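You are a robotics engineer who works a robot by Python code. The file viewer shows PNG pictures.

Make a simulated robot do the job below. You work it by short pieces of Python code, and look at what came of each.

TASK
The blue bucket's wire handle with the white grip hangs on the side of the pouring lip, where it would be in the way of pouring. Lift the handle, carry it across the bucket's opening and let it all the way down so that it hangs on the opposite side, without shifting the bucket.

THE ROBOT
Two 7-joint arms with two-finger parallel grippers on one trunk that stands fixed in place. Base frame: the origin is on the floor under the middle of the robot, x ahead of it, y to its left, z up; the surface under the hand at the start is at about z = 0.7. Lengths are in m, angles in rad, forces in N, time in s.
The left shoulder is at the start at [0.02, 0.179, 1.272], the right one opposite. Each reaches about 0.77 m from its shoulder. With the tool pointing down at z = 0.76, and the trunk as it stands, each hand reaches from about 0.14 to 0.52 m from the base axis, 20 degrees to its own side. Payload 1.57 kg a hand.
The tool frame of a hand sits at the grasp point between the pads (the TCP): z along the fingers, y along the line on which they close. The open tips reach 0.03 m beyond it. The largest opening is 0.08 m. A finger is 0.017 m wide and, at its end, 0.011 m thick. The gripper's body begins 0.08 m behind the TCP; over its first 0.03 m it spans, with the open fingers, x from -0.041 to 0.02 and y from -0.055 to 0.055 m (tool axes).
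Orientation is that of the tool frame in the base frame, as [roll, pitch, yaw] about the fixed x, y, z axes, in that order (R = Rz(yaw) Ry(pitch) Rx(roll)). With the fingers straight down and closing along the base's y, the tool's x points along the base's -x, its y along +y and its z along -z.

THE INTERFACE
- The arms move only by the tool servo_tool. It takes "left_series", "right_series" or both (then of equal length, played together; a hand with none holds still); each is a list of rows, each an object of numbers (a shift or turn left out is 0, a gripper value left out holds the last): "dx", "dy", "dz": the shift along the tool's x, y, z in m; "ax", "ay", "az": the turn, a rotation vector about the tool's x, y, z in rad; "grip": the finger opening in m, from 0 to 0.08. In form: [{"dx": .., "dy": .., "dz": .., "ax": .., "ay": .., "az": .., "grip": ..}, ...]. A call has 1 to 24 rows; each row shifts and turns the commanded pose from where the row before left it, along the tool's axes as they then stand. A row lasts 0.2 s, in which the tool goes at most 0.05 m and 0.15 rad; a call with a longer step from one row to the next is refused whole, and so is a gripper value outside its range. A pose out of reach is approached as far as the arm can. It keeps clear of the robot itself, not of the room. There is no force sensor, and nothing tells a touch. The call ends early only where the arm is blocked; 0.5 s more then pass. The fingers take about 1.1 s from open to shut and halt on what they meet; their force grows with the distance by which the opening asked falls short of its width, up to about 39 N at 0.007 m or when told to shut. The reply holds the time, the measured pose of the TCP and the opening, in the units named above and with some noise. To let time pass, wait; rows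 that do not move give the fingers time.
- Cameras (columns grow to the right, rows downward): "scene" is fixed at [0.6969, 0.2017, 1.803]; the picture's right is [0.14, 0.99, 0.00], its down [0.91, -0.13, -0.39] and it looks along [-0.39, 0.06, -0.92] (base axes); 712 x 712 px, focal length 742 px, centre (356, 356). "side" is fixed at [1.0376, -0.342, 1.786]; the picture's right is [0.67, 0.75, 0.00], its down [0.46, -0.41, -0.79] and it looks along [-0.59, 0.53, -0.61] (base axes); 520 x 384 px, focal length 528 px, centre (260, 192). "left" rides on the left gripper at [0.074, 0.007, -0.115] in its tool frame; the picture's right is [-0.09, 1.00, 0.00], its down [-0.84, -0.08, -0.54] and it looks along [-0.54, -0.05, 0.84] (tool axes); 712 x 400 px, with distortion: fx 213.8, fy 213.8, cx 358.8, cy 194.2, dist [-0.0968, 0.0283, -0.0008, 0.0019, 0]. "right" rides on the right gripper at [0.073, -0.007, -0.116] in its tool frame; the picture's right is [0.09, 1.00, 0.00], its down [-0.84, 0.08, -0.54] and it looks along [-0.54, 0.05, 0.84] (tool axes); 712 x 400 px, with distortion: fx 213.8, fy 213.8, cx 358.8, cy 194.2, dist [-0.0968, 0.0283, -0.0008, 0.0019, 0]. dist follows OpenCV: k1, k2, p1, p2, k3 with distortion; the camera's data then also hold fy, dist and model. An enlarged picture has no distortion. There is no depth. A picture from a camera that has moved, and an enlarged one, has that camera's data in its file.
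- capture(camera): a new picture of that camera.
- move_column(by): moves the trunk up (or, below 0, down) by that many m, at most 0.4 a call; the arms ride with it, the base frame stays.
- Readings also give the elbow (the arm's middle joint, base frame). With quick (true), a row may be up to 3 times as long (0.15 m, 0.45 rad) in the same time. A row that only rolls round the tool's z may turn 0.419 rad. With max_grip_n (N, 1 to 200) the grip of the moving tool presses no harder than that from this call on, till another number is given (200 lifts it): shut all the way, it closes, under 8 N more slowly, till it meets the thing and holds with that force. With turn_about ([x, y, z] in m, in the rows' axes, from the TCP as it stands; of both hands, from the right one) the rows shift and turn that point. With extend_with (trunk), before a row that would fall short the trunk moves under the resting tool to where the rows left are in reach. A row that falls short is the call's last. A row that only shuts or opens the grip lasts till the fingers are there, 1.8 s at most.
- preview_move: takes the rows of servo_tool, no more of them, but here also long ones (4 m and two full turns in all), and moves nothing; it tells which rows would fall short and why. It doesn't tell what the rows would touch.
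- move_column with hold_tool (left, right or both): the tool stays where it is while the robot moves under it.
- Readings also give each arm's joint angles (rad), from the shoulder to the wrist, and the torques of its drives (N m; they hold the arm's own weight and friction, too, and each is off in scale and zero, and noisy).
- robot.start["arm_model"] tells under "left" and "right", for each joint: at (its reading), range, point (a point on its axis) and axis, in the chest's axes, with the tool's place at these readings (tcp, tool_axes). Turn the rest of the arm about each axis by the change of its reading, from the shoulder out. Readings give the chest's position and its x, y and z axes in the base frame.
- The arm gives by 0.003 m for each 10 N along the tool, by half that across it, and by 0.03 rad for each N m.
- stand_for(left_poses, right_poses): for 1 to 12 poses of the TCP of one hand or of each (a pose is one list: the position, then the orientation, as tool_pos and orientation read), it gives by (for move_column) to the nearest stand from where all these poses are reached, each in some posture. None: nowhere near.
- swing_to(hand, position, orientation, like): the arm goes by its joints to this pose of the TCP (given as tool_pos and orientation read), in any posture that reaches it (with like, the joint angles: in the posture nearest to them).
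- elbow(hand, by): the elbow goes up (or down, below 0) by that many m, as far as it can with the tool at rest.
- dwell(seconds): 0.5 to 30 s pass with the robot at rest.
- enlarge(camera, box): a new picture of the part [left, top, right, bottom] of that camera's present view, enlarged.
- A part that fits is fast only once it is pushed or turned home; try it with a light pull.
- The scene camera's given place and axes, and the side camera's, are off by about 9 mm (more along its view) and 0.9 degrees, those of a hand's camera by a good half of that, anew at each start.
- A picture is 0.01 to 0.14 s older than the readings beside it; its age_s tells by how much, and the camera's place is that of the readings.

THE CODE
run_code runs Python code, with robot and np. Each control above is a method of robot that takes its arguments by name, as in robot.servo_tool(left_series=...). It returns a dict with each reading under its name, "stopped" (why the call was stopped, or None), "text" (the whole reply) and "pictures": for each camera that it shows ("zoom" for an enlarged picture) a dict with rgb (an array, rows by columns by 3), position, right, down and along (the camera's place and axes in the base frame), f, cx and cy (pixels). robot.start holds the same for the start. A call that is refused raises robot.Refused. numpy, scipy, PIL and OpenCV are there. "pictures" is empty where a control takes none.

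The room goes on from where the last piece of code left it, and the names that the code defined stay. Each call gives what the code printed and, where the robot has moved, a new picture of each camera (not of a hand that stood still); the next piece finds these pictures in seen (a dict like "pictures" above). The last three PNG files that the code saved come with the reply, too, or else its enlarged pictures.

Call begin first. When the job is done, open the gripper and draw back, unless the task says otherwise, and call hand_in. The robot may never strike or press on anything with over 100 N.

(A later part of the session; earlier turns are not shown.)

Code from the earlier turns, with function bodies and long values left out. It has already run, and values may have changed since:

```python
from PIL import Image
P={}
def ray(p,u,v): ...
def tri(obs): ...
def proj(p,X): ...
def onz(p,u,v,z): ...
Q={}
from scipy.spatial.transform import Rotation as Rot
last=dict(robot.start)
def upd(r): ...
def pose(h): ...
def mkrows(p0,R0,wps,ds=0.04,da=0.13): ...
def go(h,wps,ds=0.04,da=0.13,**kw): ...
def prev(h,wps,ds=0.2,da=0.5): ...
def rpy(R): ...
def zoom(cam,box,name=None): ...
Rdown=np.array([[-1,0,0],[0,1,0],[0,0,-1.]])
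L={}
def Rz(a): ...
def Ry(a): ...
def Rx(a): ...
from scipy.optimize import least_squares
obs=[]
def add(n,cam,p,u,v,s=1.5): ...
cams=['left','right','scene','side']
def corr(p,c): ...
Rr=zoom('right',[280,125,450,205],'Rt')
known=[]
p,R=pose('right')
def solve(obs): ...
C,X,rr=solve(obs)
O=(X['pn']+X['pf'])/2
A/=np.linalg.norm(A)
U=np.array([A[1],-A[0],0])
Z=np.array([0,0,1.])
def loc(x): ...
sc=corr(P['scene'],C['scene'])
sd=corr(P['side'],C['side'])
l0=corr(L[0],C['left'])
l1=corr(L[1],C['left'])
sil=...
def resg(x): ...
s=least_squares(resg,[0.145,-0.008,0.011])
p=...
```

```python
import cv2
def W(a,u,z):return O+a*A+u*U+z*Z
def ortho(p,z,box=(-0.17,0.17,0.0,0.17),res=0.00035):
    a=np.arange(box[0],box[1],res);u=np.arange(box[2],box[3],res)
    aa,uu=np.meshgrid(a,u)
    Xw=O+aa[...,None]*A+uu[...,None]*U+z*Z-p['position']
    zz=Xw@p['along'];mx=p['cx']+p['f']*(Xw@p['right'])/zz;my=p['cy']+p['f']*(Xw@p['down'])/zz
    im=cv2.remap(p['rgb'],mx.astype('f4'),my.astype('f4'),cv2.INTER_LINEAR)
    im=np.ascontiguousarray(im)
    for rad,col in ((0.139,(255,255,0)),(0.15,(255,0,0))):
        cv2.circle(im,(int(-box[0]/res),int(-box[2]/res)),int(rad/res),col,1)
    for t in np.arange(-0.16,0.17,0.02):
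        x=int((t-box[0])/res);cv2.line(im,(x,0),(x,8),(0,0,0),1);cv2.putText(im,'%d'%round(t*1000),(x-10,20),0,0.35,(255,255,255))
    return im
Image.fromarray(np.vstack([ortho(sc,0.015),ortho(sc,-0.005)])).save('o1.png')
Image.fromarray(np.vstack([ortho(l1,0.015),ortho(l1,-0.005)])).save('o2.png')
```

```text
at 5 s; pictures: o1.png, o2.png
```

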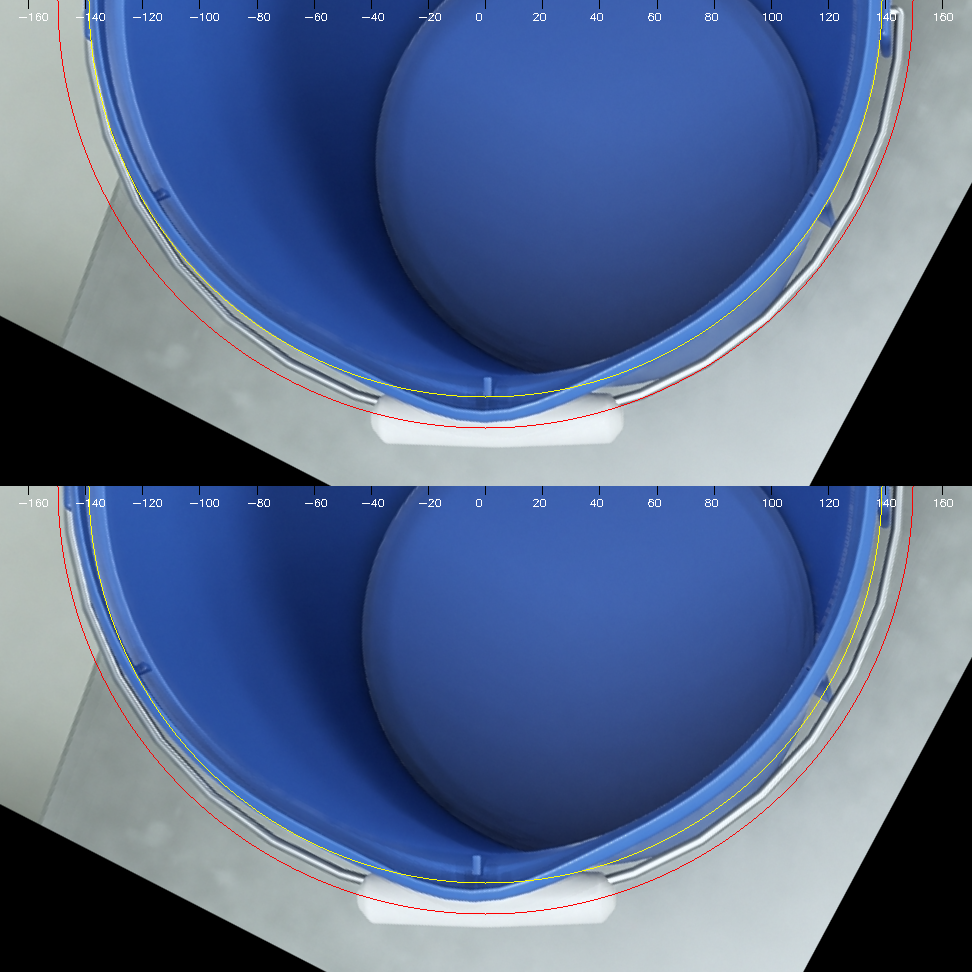

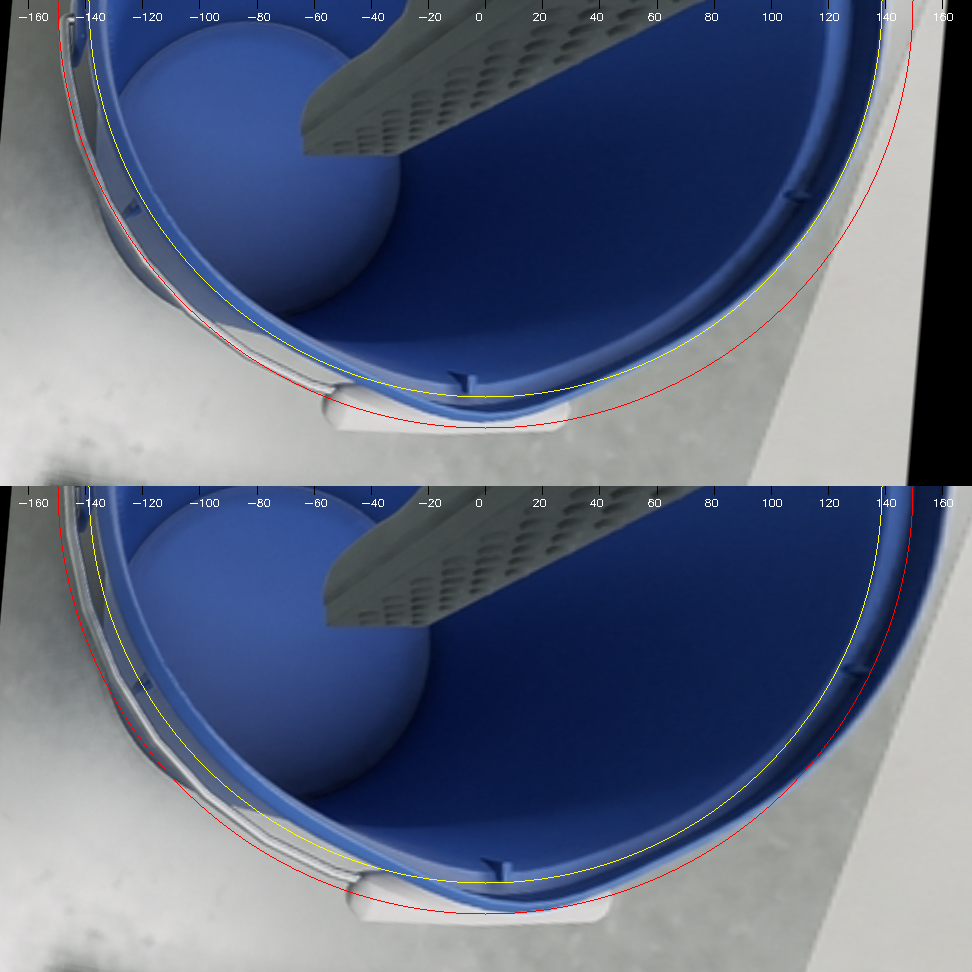

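```python
AM=robot.start['arm_model']
def fk(h,q,zc):
    m=AM[h];Rm=np.eye(3);t=np.zeros(3);pts=[]
    for i in range(7):
        ax=np.array(m['axis'][i]);ax=ax/np.linalg.norm(ax);pt=np.array(m['point'][i])
        pts.append(Rm@pt+t+[0,0,zc])
        Ri=Rot.from_rotvec(ax*(q[i]-m['at'][i])).as_matrix()
        t=t+Rm@(pt-Ri@pt);Rm=Rm@Ri
    return Rm@np.array(m['tcp'])+t+[0,0,zc],Rm@np.array(m['tool_axes']).T,np.array(pts)
print(fk('left',last['left_joint angles'],last['chest position'][2])[:2],pose('left'))
def ik(h,p,R,zc,q0,w=0.003,mg=0.03):
    lim=np.array(AM[h]['range']);lo=lim[:,0]+mg;hi=lim[:,1]-mg
    q0=np.clip(q0,lo+1e-4,hi-1e-4)
    def f(q):
        a,b,_=fk(h,q,zc)
        return np.r_[(a-p)*3,Rot.from_matrix(b@R.T).as_rotvec(),w*(q-q0)]
    s=least_squares(f,q0,bounds=(lo,hi),max_nfev=60)
    return s.x,np.linalg.norm(f(s.x)[:6])
RG=0.1435
def tool(phi,theta,beta,depth,a0=-0.037,off=0.0,sx=1):
    # phi handle angle, theta hand angle, beta yaw toward the robot (deg); depth: tip past the grip's axis
    ph,th,be=np.radians([phi,theta,beta])
    g=O+a0*A+RG*(np.cos(ph)*U+np.sin(ph)*Z)
    er=np.cos(th)*U+np.sin(th)*Z;et=-np.sin(th)*U+np.cos(th)*Z
    z=-er*np.cos(be)+A*np.sin(be);y=sx*et;x=np.cross(y,z)
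    return g+z*(depth-0.03)+et*off,np.stack([x,y,z],1)
print(tool(90,90,0,0.03))
rng=np.random.default_rng(0)
import time
t0=time.time()
lim=np.array(AM['left']['range'])
for (ph,th,be) in [(-3,0,22),(-3,10,30),(183,180,22),(183,165,30)]:
    for zc in (0.97,1.1,1.2):
        p,R=tool(ph,th,be,0.005);sols=[]
        for k in range(5):
            q,e=ik('left',p,R,zc,rng.uniform(lim[:,0],lim[:,1])*0.7+0.3*lim.mean(1))
            sols.append((e,q))
        sols.sort(key=lambda s:s[0])
        print(ph,th,be,zc,[(round(e,3),q.round(2)) for e,q in sols[:2]])
print(time.time()-t0)
```

```text
(array([0.4307, 0.1686, 1.0223]), array([[-0.7954, -0.4739,  0.3777],
       [-0.4249,  0.8805,  0.21  ],
       [-0.4321,  0.0065, -0.9018]])) (array([0.432 , 0.1691, 1.0233]), array([[-0.7942, -0.4762,  0.3776],
       [-0.4262,  0.8793,  0.2124],
       [-0.4332,  0.0077, -0.9013]]))
(array([0.4249, 0.3668, 1.0912]), array([[-0.9409, -0.3388, -0.    ],
       [-0.3388,  0.9409,  0.    ],
       [ 0.    ,  0.    , -1.    ]]))
-3 0 22 0.97 [(np.float64(0.0), array([ 0.84, -0.37, -0.15,  1.29, -1.87, -1.78, -0.62])), (np.float64(0.0), array([ 0.84, -0.37, -0.15,  1.29, -1.87, -1.78, -0.62]))]
-3 0 22 1.1 [(np.float64(0.0), array([ 0.7 , -0.19, -0.4 ,  1.11, -1.56, -1.98, -0.28])), (np.float64(0.0), array([ 0.7 , -0.19, -0.4 ,  1.11, -1.56, -1.98, -0.28]))]
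-3 0 22 1.2 [(np.float64(0.0), array([ 0.69, -0.37,  0.03,  0.69, -1.84, -1.8 ,  0.16])), (np.float64(0.0), array([ 0.72, -0.21, -0.45,  0.69, -1.36, -1.98,  0.15]))]
-3 10 30 0.97 [(np.float64(0.0), array([ 2.2 ,  0.  , -2.5 ,  1.51,  1.48, -1.98,  0.92])), (np.float64(0.0), array([ 0.87, -0.18, -0.41,  1.51, -1.48, -1.98, -0.7 ]))]
-3 10 30 1.1 [(np.float64(0.0), array([ 0.64, -0.11, -0.49,  1.41, -1.36, -1.98, -0.34])), (np.float64(0.0), array([ 0.62, -0.14, -0.45,  1.41, -1.41, -1.94, -0.34]))]
-3 10 30 1.2 [(np.float64(0.0), array([ 0.48, -0.37, -0.09,  1.16, -1.71, -1.63, -0.02])), (np.float64(0.0), array([ 0.48, -0.37, -0.09,  1.16, -1.71, -1.63, -0.02]))]
183 180 22 0.97 [(np.float64(0.0), array([ 0.64,  1.01,  0.79,  0.81,  1.79, -1.98,  0.4 ])), (np.float64(0.0), array([ 0.64,  1.01,  0.79,  0.81,  1.79, -1.98,  0.4 ]))]
183 180 22 1.1 [(np.float64(0.0), array([ 0.55,  0.99,  0.68,  0.42,  1.77, -1.98, -0.08])), (np.float64(0.0), array([ 0.47,  1.06,  0.37,  0.42,  2.13, -1.9 , -0.12]))]
183 180 22 1.2 [(np.float64(0.085), array([ 0.61,  1.09, -1.32,  0.2 ,  0.4 ,  1.85,  2.6 ])), (np.float64(0.085), array([ 0.47,  0.98,  0.23,  0.2 ,  2.14, -1.89, -0.4 ]))]
183 165 30 0.97 [(np.float64(0.0), array([ 0.37,  1.91, -0.84,  1.15, -2.83, -1.32, -0.34])), (np.float64(0.0), array([ 0.6 ,  0.95,  0.91,  1.15, -1.59,  1.98, -2.67]))]
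183 165 30 1.1 [(np.float64(0.0), array([-0.09,  1.03,  0.71,  1.06,  2.14, -1.54,  0.05])), (np.float64(0.0), array([ 0.43,  0.76,  1.07,  1.06,  1.4 , -1.98,  0.14]))]
183 165 30 1.2 [(np.float64(0.0), array([ 0.6 ,  1.4 , -1.41,  0.75,  0.39,  1.41,  2.4 ])), (np.float64(0.0), array([1.32, 0.91, 2.54, 0.75, 2.01, 1.96, 2.19]))]
4.967185020446777
at 5 s; pictures: none, as the robot has not moved
```

```python
def th_of(phi,t0=22,t1=158):return t0+(phi+3)*(t1-t0)/186
def ikc(h,p,R,zc,q0):
    lim=np.array(AM[h]['range']);lo=lim[:,0]+.01;hi=lim[:,1]-.01
    q0=np.clip(q0,lo+1e-4,hi-1e-4)
    def f(q):
        a,b,_=fk(h,q,zc)
        bar=np.maximum(0,0.35-np.minimum(q-lo,hi-q))
        return np.r_[(a-p)*3,Rot.from_matrix(b@R.T).as_rotvec(),0.01*(q-q0),0.03*bar]
    s=least_squares(f,q0,bounds=(lo,hi),max_nfev=40)
    return s.x,np.linalg.norm(f(s.x)[:6])
t0=time.time()
for zc in (1.12,1.2):
  for q0 in ([0.62,-0.14,-0.45,1.41,-1.41,-1.6,-0.34],[-1.0,2.4,0.7,1.6,1.2,-1.6,2.0],[2.0,0.1,-2.4,1.5,1.4,-1.9,0.9]):
    q=np.array(q0);print('zc',zc)
    for ph in np.linspace(-3,183,9):
        p,R=tool(ph,th_of(ph),24,0.008)
        q,e=ikc('left',p,R,zc,q)
        pts=fk('left',q,zc)[2]
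        print(round(ph),round(e,3),q.round(2),'elbow',pts[3].round(2),'wrist',pts[5].round(2))
print(time.time()-t0)
```

```text
zc 1.12
-3 0.0 [ 0.66 -0.29 -0.21  1.35 -1.45 -1.89 -0.25] elbow [0.21 0.09 0.92] wrist [0.45 0.02 1.02]
20 0.0 [ 0.81 -0.35 -0.06  1.57 -1.36 -1.95 -0.44] elbow [0.24 0.08 0.95] wrist [0.44 0.05 1.13]
44 0.001 [ 1.02 -0.39  0.19  1.72 -1.31 -2.   -0.63] elbow [0.27 0.07 1.  ] wrist [0.41 0.13 1.22]
67 0.008 [ 1.3  -0.39  0.56  1.79 -1.3  -2.   -0.82] elbow [0.29 0.08 1.07] wrist [0.38 0.23 1.28]
90 0.0 [ 1.67 -0.33  1.04  1.78 -1.4  -1.9  -1.02] elbow [0.3  0.11 1.16] wrist [0.34 0.33 1.3 ]
113 0.0 [ 2.03 -0.1   1.49  1.68 -1.54 -1.77 -1.14] elbow [0.28 0.18 1.25] wrist [0.3  0.45 1.28]
136 0.0 [ 2.2   0.26  1.77  1.5  -1.64 -1.72 -1.16] elbow [0.25 0.28 1.28] wrist [0.26 0.54 1.22]
160 0.0 [ 2.23  0.64  2.04  1.25 -1.75 -1.71 -1.1 ] elbow [0.2  0.37 1.24] wrist [0.23 0.62 1.13]
183 0.001 [ 1.93  0.94  2.38  0.94 -1.68 -1.83 -0.99] elbow [0.17 0.43 1.16] wrist [0.22 0.65 1.02]
zc 1.12
-3 0.362 [-1.14  2.56  0.92  1.92  1.18 -1.99  1.16] elbow [0.26 0.32 1.21] wrist [0.38 0.11 1.09]
20 0.159 [-1.14  2.56  1.11  1.81  1.27 -1.98  1.16] elbow [0.26 0.32 1.22] wrist [0.4  0.1  1.15]
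44 0.0 [-0.92  2.55  1.02  1.72  1.5  -1.78  1.14] elbow [0.23 0.32 1.26] wrist [0.41 0.13 1.22]
67 0.0 [-0.76  2.24  1.05  1.79  1.56 -1.68  1.02] elbow [0.17 0.39 1.26] wrist [0.38 0.22 1.28]
90 0.0 [-0.68  1.92  1.11  1.78  1.62 -1.62  0.84] elbow [0.11 0.44 1.21] wrist [0.34 0.33 1.3 ]
113 0.0 [-0.64  1.65  1.15  1.68  1.72 -1.55  0.62] elbow [0.06 0.47 1.15] wrist [0.3  0.45 1.28]
136 0.0 [-0.64  1.47  1.11  1.5   1.9  -1.47  0.37] elbow [0.03 0.47 1.11] wrist [0.26 0.54 1.22]
160 0.0 [-0.6   1.37  0.9   1.25  2.2  -1.4   0.08] elbow [0.01 0.47 1.08] wrist [0.23 0.62 1.13]
183 0.001 [-0.08  1.2   0.42  0.94  2.3  -1.53 -0.11] elbow [0.04 0.46 1.02] wrist [0.22 0.65 1.02]
zc 1.12
-3 0.0 [ 1.84  0.07 -2.41  1.35  1.42 -1.91  1.17] elbow [0.31 0.18 1.18] wrist [0.45 0.02 1.02]
20 0.0 [ 2.1   0.27 -2.31  1.57  1.52 -1.79  1.19] elbow [0.28 0.24 1.25] wrist [0.44 0.05 1.13]
44 0.0 [ 2.3   0.55 -2.24  1.72  1.56 -1.69  1.14] elbow [0.23 0.31 1.28] wrist [0.41 0.13 1.22]
67 0.0 [ 2.45  0.88 -2.18  1.79  1.59 -1.63  1.02] elbow [0.16 0.39 1.27] wrist [0.38 0.22 1.28]
90 0.0 [ 2.54  1.2  -2.13  1.78  1.64 -1.58  0.83] elbow [0.1  0.44 1.22] wrist [0.34 0.33 1.3 ]
113 0.0 [ 2.59  1.48 -2.09  1.68  1.73 -1.54  0.62] elbow [0.06 0.47 1.16] wrist [0.3  0.45 1.28]
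136 0.0 [ 2.6   1.68 -2.12  1.5   1.89 -1.48  0.38] elbow [0.03 0.47 1.11] wrist [0.26 0.54 1.22]
160 0.0 [ 2.53  1.77 -2.24  1.25  2.2  -1.39  0.08] elbow [0.01 0.47 1.08] wrist [0.23 0.62 1.13]
183 0.03 [ 2.35  1.71 -2.56  1.03  2.85 -1.33 -0.33] elbow [0.02 0.47 1.09] wrist [0.21 0.65 1.03]
zc 1.2
-3 0.0 [ 0.58 -0.26 -0.23  1.19 -1.35 -1.85 -0.  ] elbow [0.2  0.1  0.98] wrist [0.45 0.02 1.02]
20 0.0 [ 0.64 -0.29 -0.11  1.54 -1.25 -1.9  -0.24] elbow [0.21 0.09 0.99] wrist [0.44 0.05 1.13]
44 0.0 [ 0.77 -0.33  0.11  1.78 -1.15 -1.96 -0.47] elbow [0.23 0.09 1.02] wrist [0.41 0.13 1.22]
67 0.0 [ 1.01 -0.35  0.47  1.92 -1.09 -2.   -0.72] elbow [0.27 0.09 1.07] wrist [0.38 0.22 1.28]
90 0.0 [ 1.38 -0.33  0.98  1.92 -1.16 -1.93 -1.01] elbow [0.3  0.11 1.16] wrist [0.34 0.33 1.3 ]
113 0.0 [ 1.79 -0.1   1.5   1.8  -1.32 -1.79 -1.24] elbow [0.31 0.18 1.26] wrist [0.3  0.45 1.28]
136 0.0 [ 1.97  0.28  1.82  1.56 -1.45 -1.72 -1.3 ] elbow [0.27 0.29 1.3 ] wrist [0.26 0.54 1.22]
160 0.0 [ 1.95  0.69  2.13  1.22 -1.58 -1.71 -1.22] elbow [0.22 0.38 1.26] wrist [0.23 0.62 1.13]
183 0.001 [ 1.36  0.89  2.42  0.69 -1.18 -1.94 -0.96] elbow [0.18 0.42 1.14] wrist [0.22 0.65 1.02]
zc 1.2
-3 0.466 [-1.14  2.56  0.77  1.95  1.17 -1.81  1.27] elbow [0.26 0.32 1.29] wrist [0.37 0.13 1.13]
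20 0.229 [-1.14  2.56  0.92  1.87  1.27 -1.78  1.29] elbow [0.26 0.32 1.29] wrist [0.39 0.12 1.17]
44 0.001 [-1.04  2.56  0.93  1.79  1.41 -1.65  1.28] elbow [0.25 0.32 1.31] wrist [0.41 0.13 1.22]
67 0.0 [-0.82  2.22  0.9   1.92  1.46 -1.5   1.16] elbow [0.17 0.4  1.32] wrist [0.38 0.22 1.28]
90 0.0 [-0.72  1.83  0.94  1.92  1.5  -1.44  0.91] elbow [0.1  0.45 1.26] wrist [0.34 0.33 1.3 ]
113 0.0 [-0.68  1.53  0.99  1.8   1.63 -1.37  0.62] elbow [0.04 0.47 1.2 ] wrist [0.3  0.45 1.28]
136 0.0 [-0.64  1.35  0.92  1.56  1.86 -1.3   0.29] elbow [0.01 0.47 1.16] wrist [0.26 0.54 1.22]
160 0.0 [-0.37  1.25  0.59  1.22  2.13 -1.33 -0.05] elbow [0.01 0.46 1.12] wrist [0.23 0.62 1.13]
183 0.001 [ 0.16  1.05  0.3   0.69  2.11 -1.61 -0.3 ] elbow [0.07 0.44 1.07] wrist [0.22 0.65 1.02]
zc 1.2
-3 0.0 [ 1.6   0.05 -2.39  1.19  1.29 -1.89  1.2 ] elbow [0.31 0.17 1.19] wrist [0.45 0.02 1.02]
20 0.0 [ 1.88  0.27 -2.29  1.54  1.38 -1.77  1.3 ] elbow [0.3  0.24 1.27] wrist [0.44 0.05 1.13]
44 0.0 [ 2.1   0.59 -2.21  1.78  1.41 -1.66  1.28] elbow [0.25 0.32 1.31] wrist [0.41 0.13 1.22]
67 0.0 [ 2.25  0.95 -2.15  1.92  1.42 -1.55  1.15] elbow [0.18 0.4  1.31] wrist [0.38 0.22 1.28]
90 0.0 [ 2.34  1.32 -2.09  1.92  1.48 -1.46  0.91] elbow [0.1  0.46 1.26] wrist [0.34 0.33 1.3 ]
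113 0.0 [ 2.37  1.61 -2.06  1.8   1.63 -1.37  0.62] elbow [0.04 0.47 1.2 ] wrist [0.3  0.45 1.28]
136 0.0 [ 2.4   1.77 -2.15  1.56  1.89 -1.27  0.28] elbow [0.01 0.47 1.16] wrist [0.26 0.54 1.22]
160 0.001 [ 2.16  1.72 -2.29  1.22  2.5  -1.16 -0.21] elbow [0.01 0.47 1.17] wrist [0.23 0.62 1.13]
183 0.141 [ 2.23  1.8  -2.56  1.17  2.85 -1.17 -0.43] elbow [-0.01  0.47  1.15] wrist [0.19 0.62 1.05]
1.9567210674285889
at 5 s; pictures: none, as the robot has not moved
```

```python
go('left',[([0.40,0.17,1.12],Rz(0.5)@Ry(-0.45)@Rdown),([0.36,0.27,1.28],Rz(0.35)@Ry(-0.3)@Rdown)])
go('right',[([0.30,-0.33,1.27],Rdown)])
for zc in (1.05,1.09):
    q=np.array([2.0,0.1,-2.4,1.5,1.4,-1.9,0.9]);print('zc',zc)
    for ph in list(np.linspace(-3,183,9))+[200]:
        p,R=tool(ph,min(th_of(ph,25,158),158),24,0.008)
        q,e=ikc('left',p,R,zc,q)
        pts=fk('left',q,zc)[2]
        print(round(ph),round(e,3),q.round(2),'elbow',pts[3].round(2),'wrist',pts[5].round(2))
```

```text
left pos [0.355  0.2712 1.2775] err [-0.005   0.0012 -0.0025] rot err [-0.0043 -0.0037 -0.0031] w 0.08 j [-0.408, 2.07, 0.925, 1.997, 1.913, -1.627, 1.122] chest 1.2722
right pos [ 0.2994 -0.3316  1.2675] err [-0.0006 -0.0016 -0.0025] rot err [0.0036 0.     0.0006] w 0.0801 j [2.508, 1.293, -1.927, 1.869, -1.152, 2.014, -2.515] chest 1.2716
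zc 1.05
-3 0.0 [ 2.05  0.1  -2.4   1.44  1.52 -1.9   1.1 ] elbow [0.29 0.19 1.17] wrist [0.45 0.02 1.03]
20 0.0 [ 2.27  0.28 -2.32  1.54  1.62 -1.8   1.06] elbow [0.25 0.24 1.22] wrist [0.44 0.06 1.14]
44 0.0 [ 2.45  0.52 -2.25  1.61  1.69 -1.72  0.99] elbow [0.2  0.3  1.24] wrist [0.41 0.13 1.23]
67 0.0 [ 2.59  0.79 -2.22  1.62  1.74 -1.67  0.87] elbow [0.15 0.37 1.23] wrist [0.37 0.23 1.28]
90 0.0 [ 2.64  1.08 -2.12  1.58  1.76 -1.67  0.74] elbow [0.11 0.43 1.18] wrist [0.33 0.34 1.3 ]
113 0.0 [ 2.63  1.34 -2.01  1.49  1.81 -1.66  0.59] elbow [0.08 0.46 1.12] wrist [0.29 0.45 1.28]
136 0.0 [ 2.61  1.54 -2.01  1.36  1.94 -1.6   0.42] elbow [0.05 0.47 1.07] wrist [0.26 0.55 1.22]
160 0.0 [ 2.58  1.68 -2.12  1.2   2.18 -1.52  0.21] elbow [0.03 0.47 1.03] wrist [0.23 0.62 1.13]
183 0.002 [ 2.42  1.7  -2.35  1.02  2.67 -1.43 -0.11] elbow [0.02 0.47 1.02] wrist [0.22 0.65 1.02]
200 0.002 [ 2.24  1.68 -2.4   1.04  2.85 -1.34 -0.27] elbow [0.02 0.47 1.03] wrist [0.22 0.65 0.98]
zc 1.09
-3 0.0 [ 1.95  0.1  -2.4   1.42  1.47 -1.89  1.15] elbow [0.3  0.19 1.18] wrist [0.45 0.02 1.03]
20 0.0 [ 2.18  0.29 -2.31  1.58  1.56 -1.78  1.15] elbow [0.26 0.24 1.24] wrist [0.44 0.06 1.14]
44 0.0 [ 2.37  0.56 -2.24  1.69  1.62 -1.7   1.08] elbow [0.21 0.31 1.26] wrist [0.41 0.13 1.23]
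67 0.0 [ 2.51  0.86 -2.18  1.73  1.66 -1.64  0.96] elbow [0.16 0.38 1.25] wrist [0.37 0.23 1.28]
90 0.0 [ 2.6   1.16 -2.14  1.7   1.7  -1.61  0.79] elbow [0.1  0.44 1.2 ] wrist [0.33 0.34 1.3 ]
113 0.0 [ 2.62  1.43 -2.07  1.6   1.77 -1.59  0.61] elbow [0.06 0.46 1.14] wrist [0.29 0.45 1.28]
136 0.0 [ 2.61  1.63 -2.07  1.45  1.92 -1.53  0.4 ] elbow [0.04 0.47 1.09] wrist [0.26 0.55 1.22]
160 0.0 [ 2.6   1.75 -2.21  1.24  2.17 -1.46  0.14] elbow [0.02 0.47 1.06] wrist [0.23 0.62 1.13]
183 0.004 [ 2.3   1.67 -2.46  0.99  2.85 -1.38 -0.28] elbow [0.03 0.47 1.07] wrist [0.22 0.65 1.02]
200 0.036 [ 2.33  1.72 -2.56  1.08  2.85 -1.28 -0.34] elbow [0.02 0.47 1.05] wrist [0.22 0.64 0.99]
at 8 s; pictures: scene, right, left, side
```

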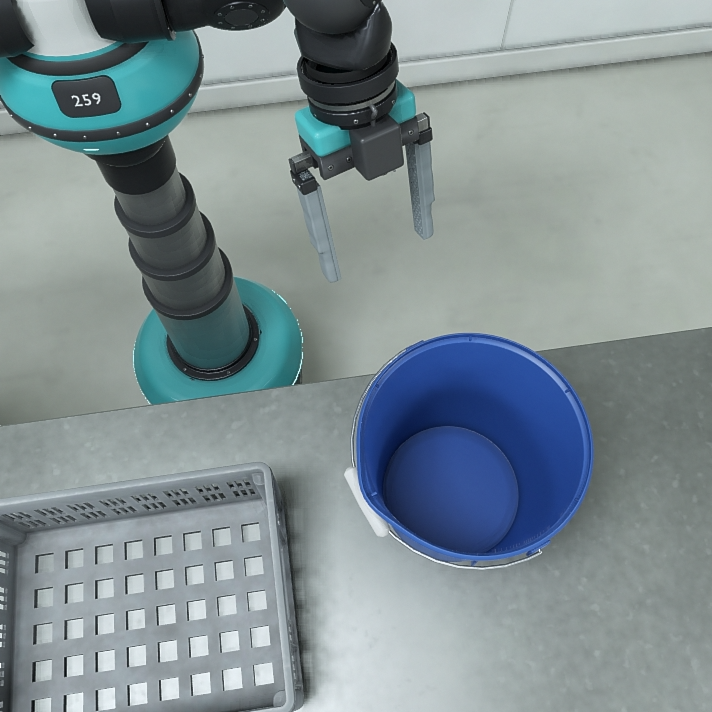

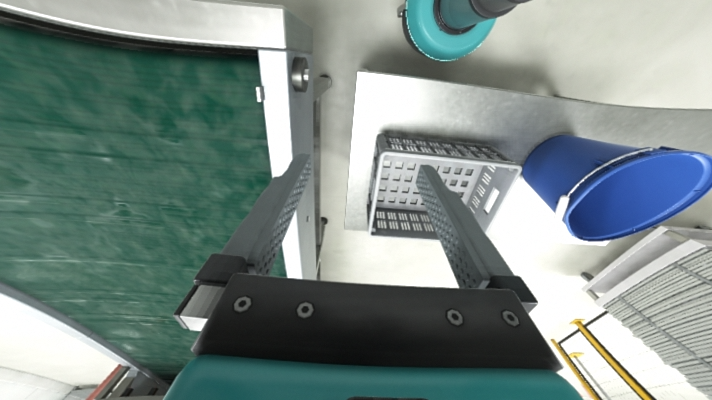

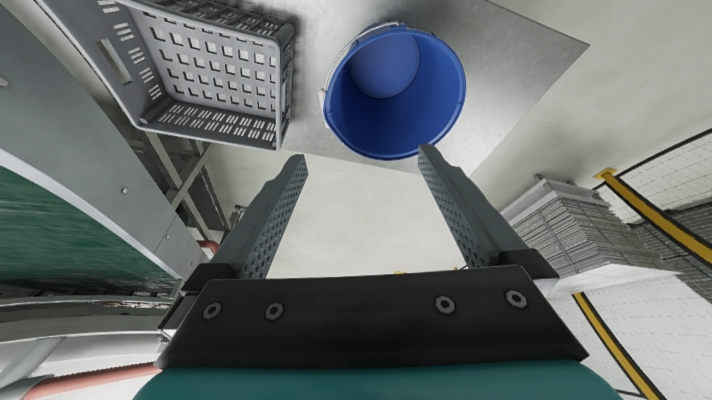

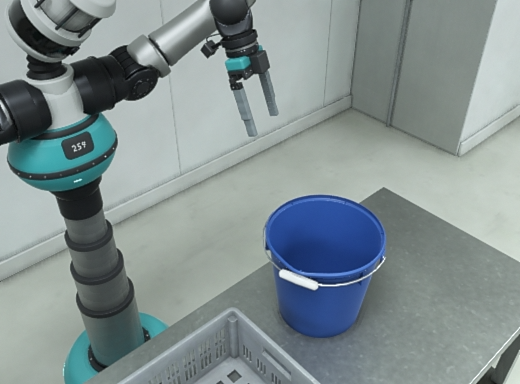

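```python
cr=seen['right'];print(cr['position'],last['right_elbow'])
def und(p,u,v):
    K=np.array([[p['f'],0,p['cx']],[0,p['fy'],p['cy']],[0,0,1.]])
    x=cv2.undistortPoints(np.array([[[u,v]]],float),K,np.array(p['dist']),P=K)[0,0]
    return x
c0=dict(cr);c0['position']=np.array([0.3798-0.073,-0.1704-0.007,1.2214+0.116])
c00=robot.start['pictures']['right']
for a,b in (((259,94),(122,22)),((310,219),(245,202)),((300,72),(192,12))):
    print(tri([(cr,*und(cr,*a)),(c0,*und(c0,*b))]))
```

```text
[ 0.2262 -0.3399  1.3822] [0.0905, -0.451, 1.352]
(array([ 0.2882, -0.5092,  0.9792]), [0.0027, 0.0027])
(array([ 0.6487, -0.4462,  0.885 ]), [0.0008, 0.0008])
(array([ 0.2558, -0.4528,  0.9094]), [0.0011, 0.0011])
at 8 s; pictures: none, as the robot has not moved
```

```python
p,R=tool(80,80,24,0.008);p=p+[0,0,0.2]
q,e=ikc('left',p,R,1.272,np.array([2.55,1.05,-2.15,1.7,1.7,-1.6,0.85]));print(p,q,e)
r=upd(robot.swing_to(hand='left',position=[float(x) for x in p],orientation=rpy(R),like=[float(x) for x in q]))
print(r['text'])
```

```text
[0.4261 0.337  1.3088] [ 2.6023  0.9552 -2.1903  1.6751  1.6957 -1.6623  0.8408] 2.765663663157279e-05
time_s: 13.9
left_tool_pos: [0.4269, 0.3367, 1.3088]
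left_orientation: [2.956, 0.413, -2.874]
left_width: 0.08
left_joint angles: [2.525, 0.986, -2.077, 1.676, 1.651, -1.714, 0.845]
left_joint torques: [9.1, -7.49, 3.93, -3.08, -0.3, -0.06, 0.0]
left_elbow: [0.1363, 0.4096, 1.413]
right_tool_pos: [0.2998, -0.3311, 1.2671]
right_orientation: [-3.141, -0.001, 3.141]
right_width: 0.0801
right_joint angles: [2.51, 1.292, -1.934, 1.874, -1.154, 2.009, -2.512]
right_joint torques: [5.37, -6.62, 4.75, -1.55, 0.08, 0.06, -0.01]
right_elbow: [0.0908, -0.4509, 1.3528]
trunk travel left (down, up): [-0.325, 0.245]
chest position: [0.0005, -0.0004, 1.2728]
chest axes: [[1.0, 0.0, 0.0], [0.0, 1.0, -0.0001], [0.0, 0.0001, 1.0]]
at 14 s; pictures: scene, left, side
```

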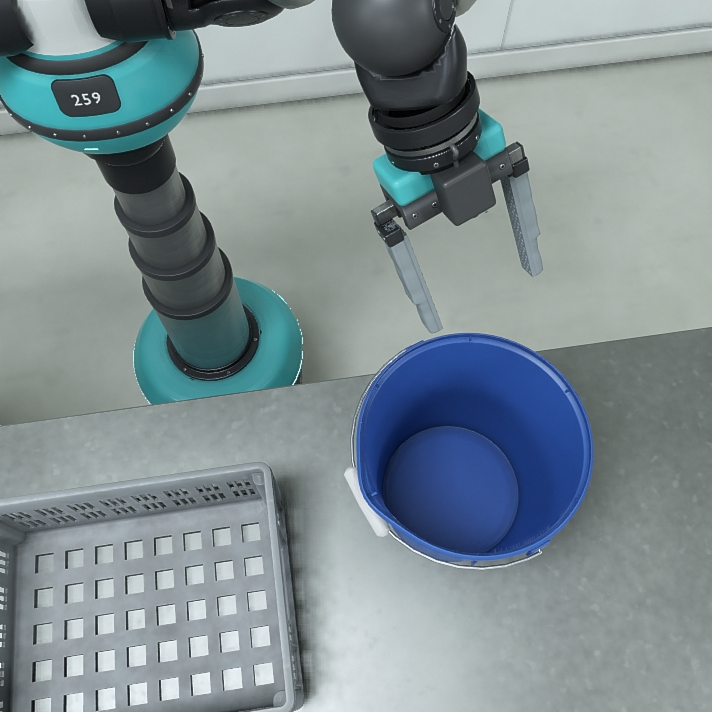

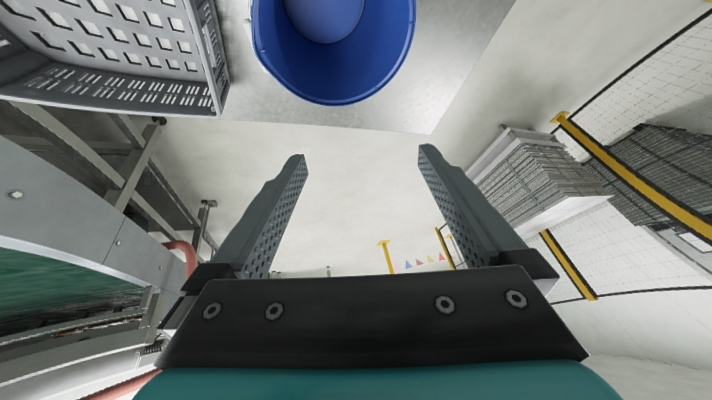

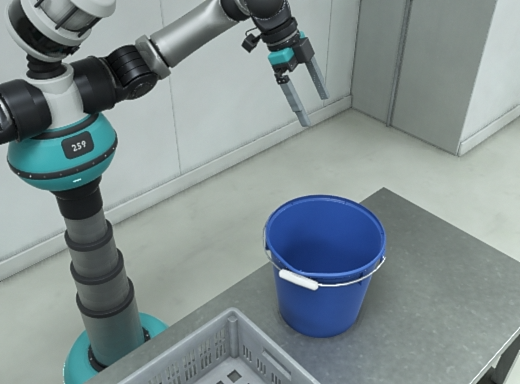

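```python
r=upd(robot.move_column(by=-0.21));print(r['text'])
def TH(ph):return float(np.clip(th_of(ph,25,158),25,158))
wps=[tool(ph,TH(ph),24,-0.03) for ph in (60,40,20,-3)]+[tool(ph,TH(ph),24,0.008) for ph in np.linspace(-3,183,14)]+[tool(200,158,24,0.0)]
r=prev('left',wps)
```

```text
time_s: 17.1
left_tool_pos: [0.4257, 0.3369, 1.1001]
left_orientation: [2.953, 0.414, -2.875]
left_width: 0.08
left_joint angles: [2.548, 0.977, -2.108, 1.676, 1.663, -1.7, 0.843]
left_joint torques: [8.19, -6.34, 3.56, -2.7, -0.3, 0.08, 0.12]
left_elbow: [0.1324, 0.406, 1.2059]
right_tool_pos: [0.2983, -0.3328, 1.0571]
right_orientation: [-3.141, -0.001, 3.141]
right_width: 0.0801
right_joint angles: [2.505, 1.292, -1.929, 1.873, -1.155, 2.012, -2.513]
right_joint torques: [4.98, -6.4, 4.28, -1.31, -0.02, -0.02, 0.03]
right_elbow: [0.0906, -0.451, 1.1436]
trunk travel left (down, up): [-0.115, 0.455]
chest position: [0.0004, 0.0001, 1.0635]
chest axes: [[1.0, 0.0, 0.0], [0.0, 1.0, 0.0], [0.0, 0.0, 1.0]]
19 every row is in reach
at 17 s; pictures: scene, right, left, side
```

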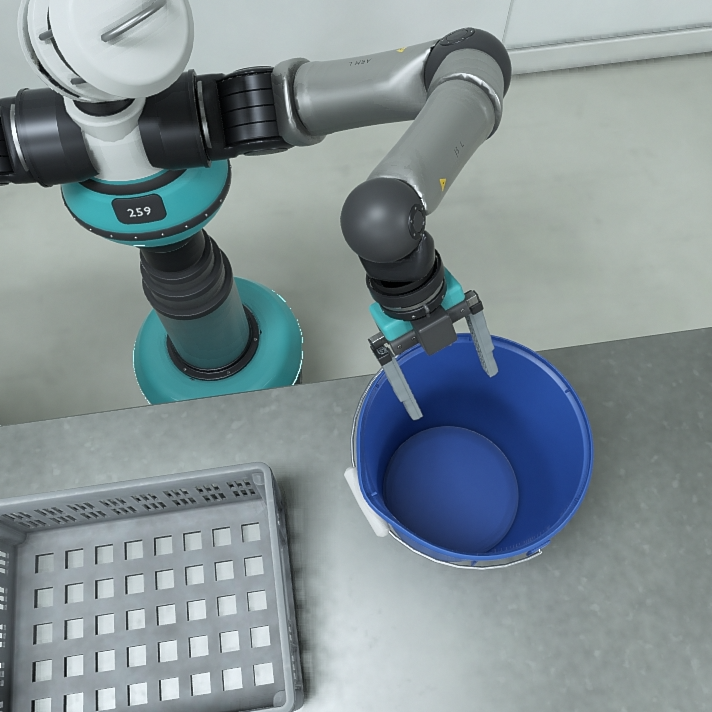

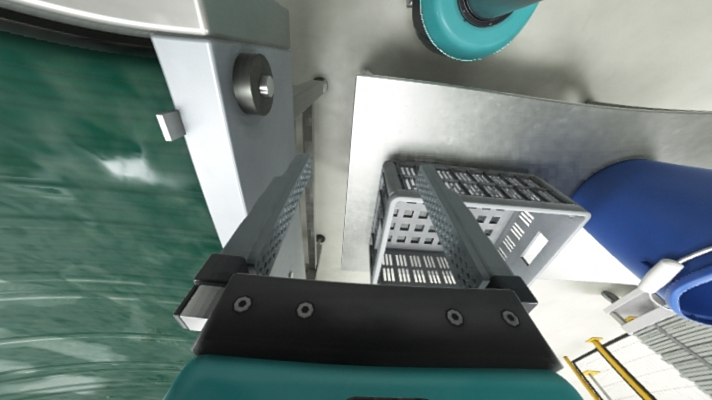

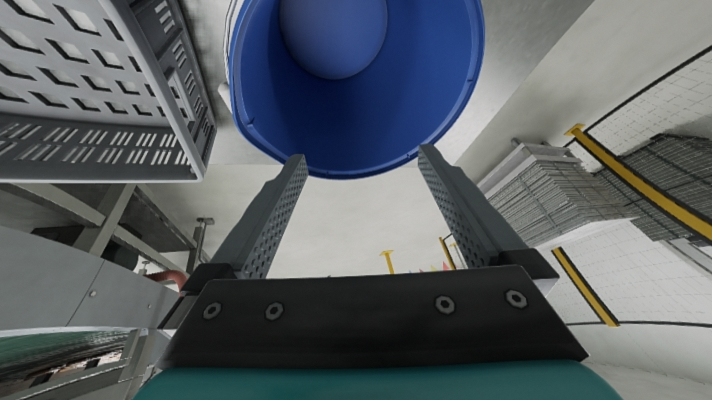

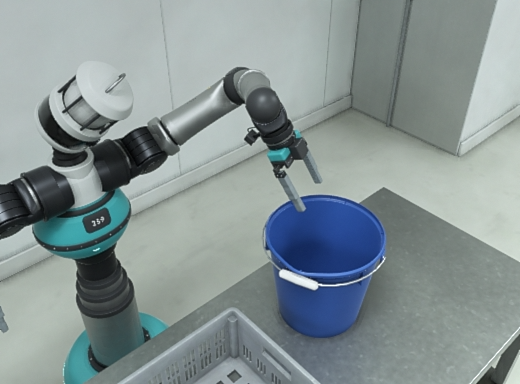

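```python
wps=[tool(ph,TH(ph),24,-0.035,off=0.021) +(0.07,) for ph in (60,40,20,8,-3.3)]
go('left',wps,ds=0.025,da=0.1)
upd(robot.dwell(seconds=0.5));print(pose('left')[0]-wps[-1][0])
def mark(z,cam,pts,name):
    im=np.ascontiguousarray(z['rgb']).copy();q=corr(z,C[cam])
    for x in pts:
        u,v=proj(q,x);cv2.circle(im,(int(round(u)),int(round(v))),2,(255,0,0),-1)
    Image.fromarray(im).save(name+'.png')
def gpts(phi,aa=(-0.040,0.040)):
    ph=np.radians(phi)
    return [W(a,RG*np.cos(ph)+0.009*np.cos(t),RG*np.sin(ph)+0.009*np.sin(t)) for a in aa for t in np.linspace(0,2*np.pi,12,endpoint=False)]
def tips(h='left'):
    p,R=pose(h);w=last[h+'_width']/2
    return [p+R@np.array([x,y,.03]) for y in (-w,w) for x in (-.0085,.0085)]
L[3]=zoom('left',[280,70,450,205]);mark(L[3],'left',gpts(-3.3)+tips(),'L3')
S3=zoom('side',[240,225,340,305]);mark(S3,'side',gpts(-3.3)+tips(),'S3')
```

```text
left pos [0.4658 0.1817 0.9819] err [ 0.0021  0.0009 -0.0016] rot err [0.0045 0.0016 0.0041] w 0.0699 j [2.065, 0.042, -2.342, 1.396, 1.559, -1.979, 1.077] chest 1.0608
[ 0.0021  0.0006 -0.0015]
at 21 s; pictures: scene, left, side, L3.png, S3.png
```

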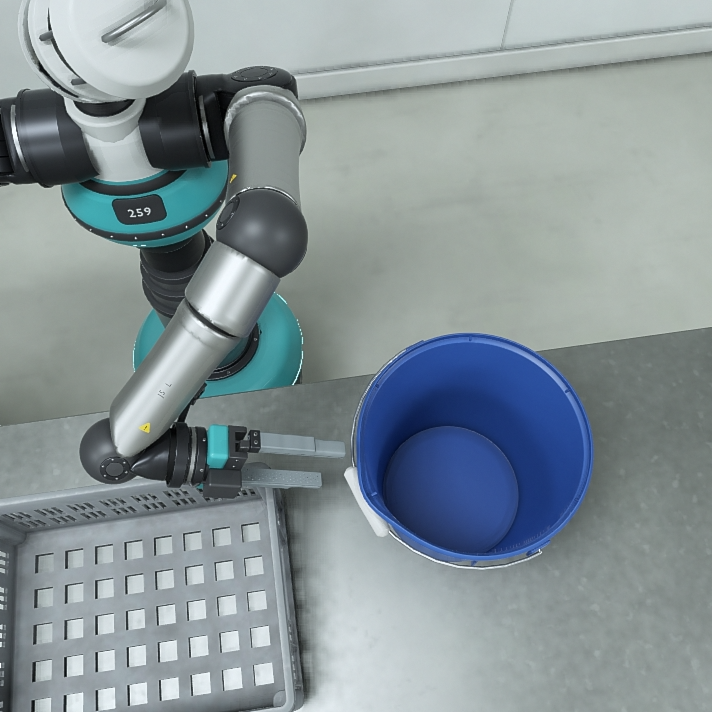

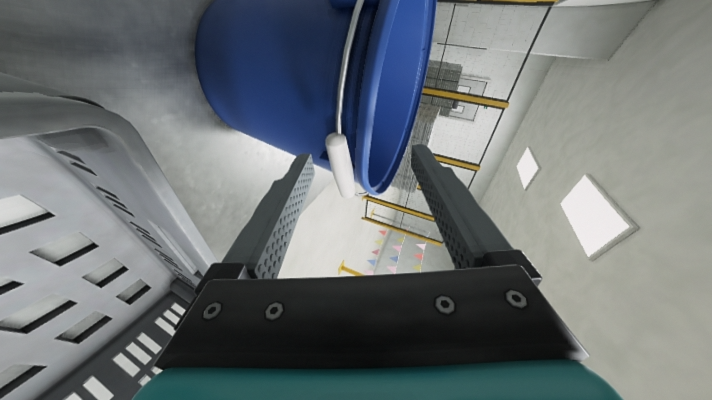

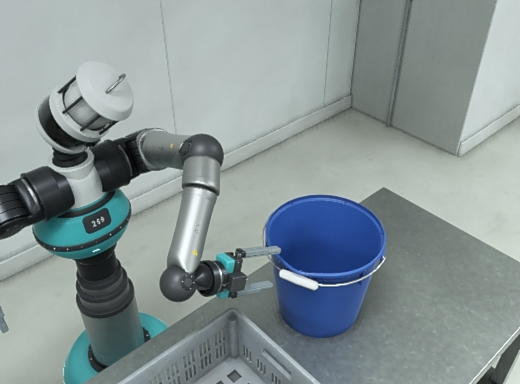

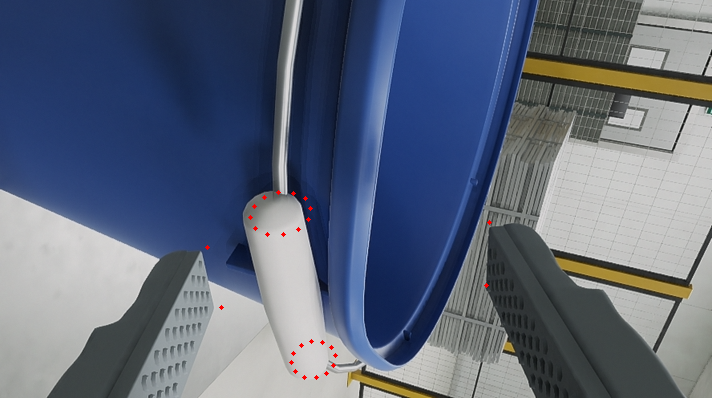

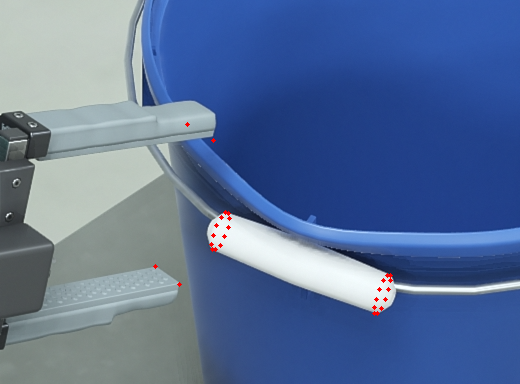

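```python
ref=zoom('scene',[325,310,615,600])
go('left',[tool(-3.3,25,24,-0.012,off=0.020)],ds=0.008)
go('left',[tool(-3.3,25,24,0.006,off=0.020)],ds=0.005)
def state(phi,n='a',sbox=[240,225,340,305],scbox=None):
    z=zoom('left',[280,70,450,205]);mark(z,'left',gpts(phi)+tips(),'Lz')
    s=zoom('side',sbox);mark(s,'side',gpts(phi)+tips(),'Sz')
    c=zoom('scene',scbox or [325,310,615,600],'Cz')
    print('tips',[loc(t) for t in tips()])
    return z,s,c
st=state(-3.3,scbox=[300,420,420,540])
```

```text
left pos [0.4654 0.2014 0.9727] err [-0.0008 -0.     -0.0011] rot err [0.0016 0.0027 0.0016] w 0.0699 j [2.065, 0.098, -2.361, 1.45, 1.529, -1.951, 1.093] chest 1.0608
left pos [0.4669 0.2179 0.9686] err [-0.0012 -0.      0.0018] rot err [ 0.0023 -0.0053  0.0007] w 0.0699 j [2.063, 0.136, -2.381, 1.478, 1.499, -1.929, 1.101] chest 1.0608
tips [array([-0.0277,  0.1474, -0.0208]), array([-0.0432,  0.1411, -0.0238]), array([-0.0281,  0.1178,  0.0426]), array([-0.0436,  0.1116,  0.0396])]
at 23 s; pictures: scene, left, side, Lz.png, Sz.png, Cz.png
```

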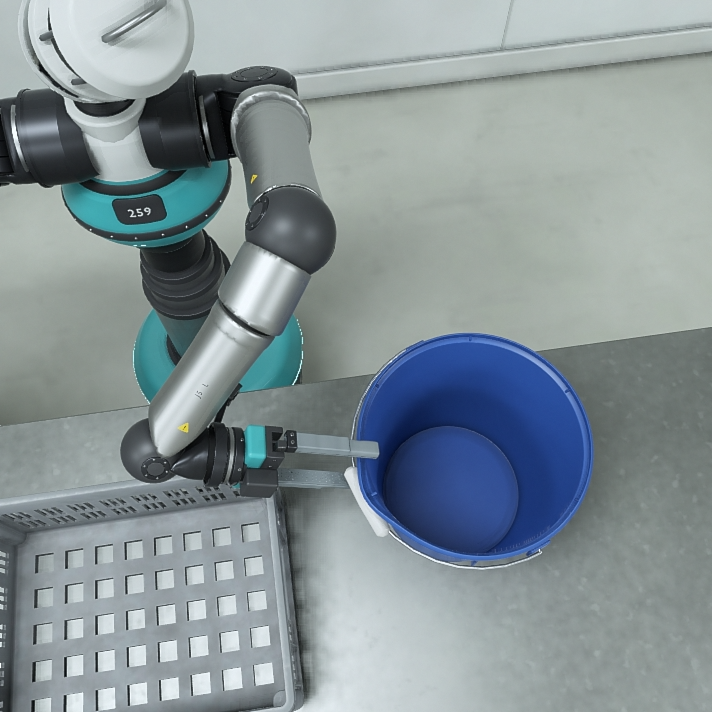

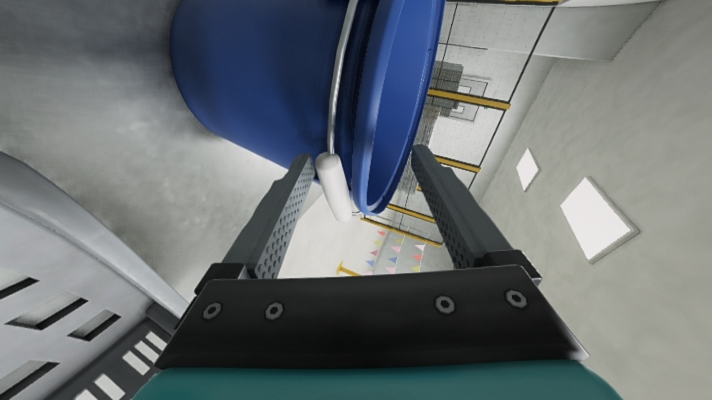

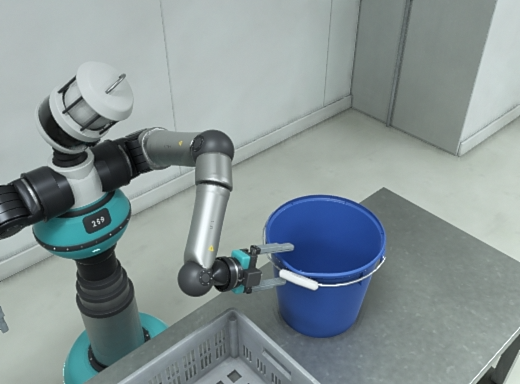

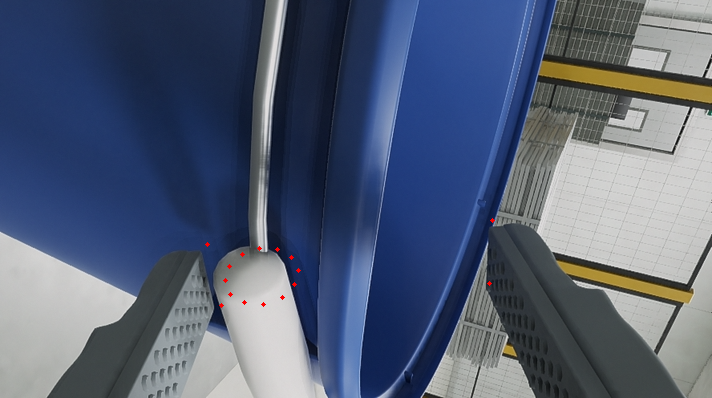

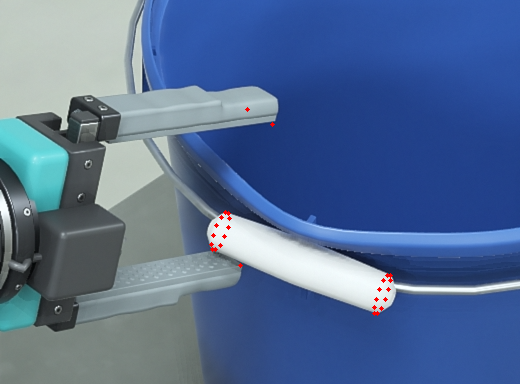

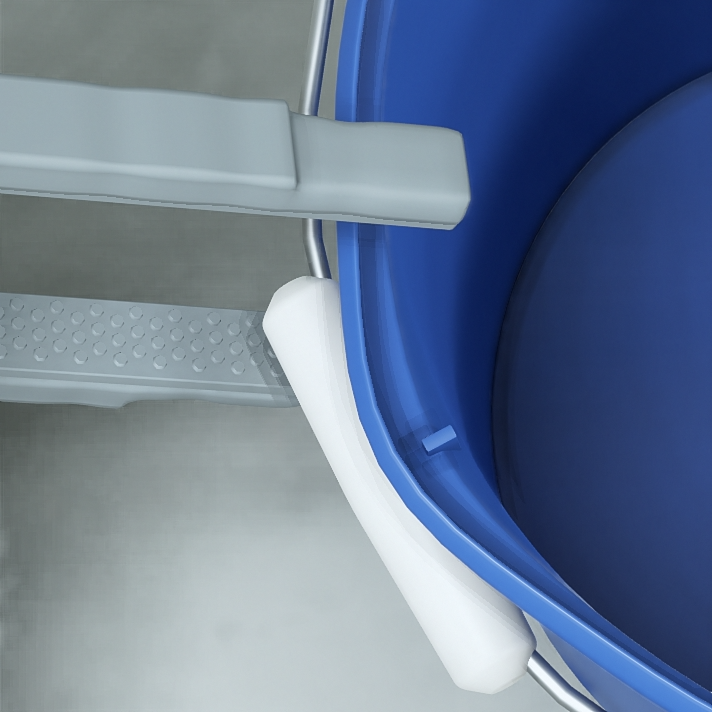

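```python
go('left',[tool(-3.3,25,24,0.007,off=0.026),tool(1.0,25,24,0.007,off=0.026)],ds=0.003)
st=state(1.0)
def shift(c):
    a=cv2.cvtColor(ref['rgb'],cv2.COLOR_RGB2GRAY).astype('f4');b=cv2.cvtColor(c['rgb'],cv2.COLOR_RGB2GRAY).astype('f4')
    out=[]
    for (x,y) in ((357,68),(597,199),(618,466),(375,603),(440,370)):
        t=a[y-22:y+22,x-22:x+22];s=b[max(0,y-45):y+45,x-45:x+45]
        m=cv2.matchTemplate(s,t,cv2.TM_CCOEFF_NORMED);_,mx,_,l=cv2.minMaxLoc(m)
        out.append((l[0]-23,l[1]-23,round(mx,2)))
    return out
print(shift(st[2]))
```

```text
left pos [0.4683 0.2203 0.9808] err [ 0.0009 -0.0007 -0.0018] rot err [-0.0062  0.005   0.0012] w 0.07 j [2.089, 0.15, -2.368, 1.471, 1.501, -1.937, 1.059] chest 1.0608
tips [array([-0.0261,  0.1458, -0.0089]), array([-0.0416,  0.1395, -0.0117]), array([-0.0257,  0.1159,  0.0544]), array([-0.0412,  0.1097,  0.0516])]
[(0, 0, 1.0), (0, 0, 1.0), (0, 0, 0.99), (0, 0, 0.99), (0, 0, 0.99)]
at 24 s; pictures: scene, left, side, Lz.png, Sz.png, Cz.png
```

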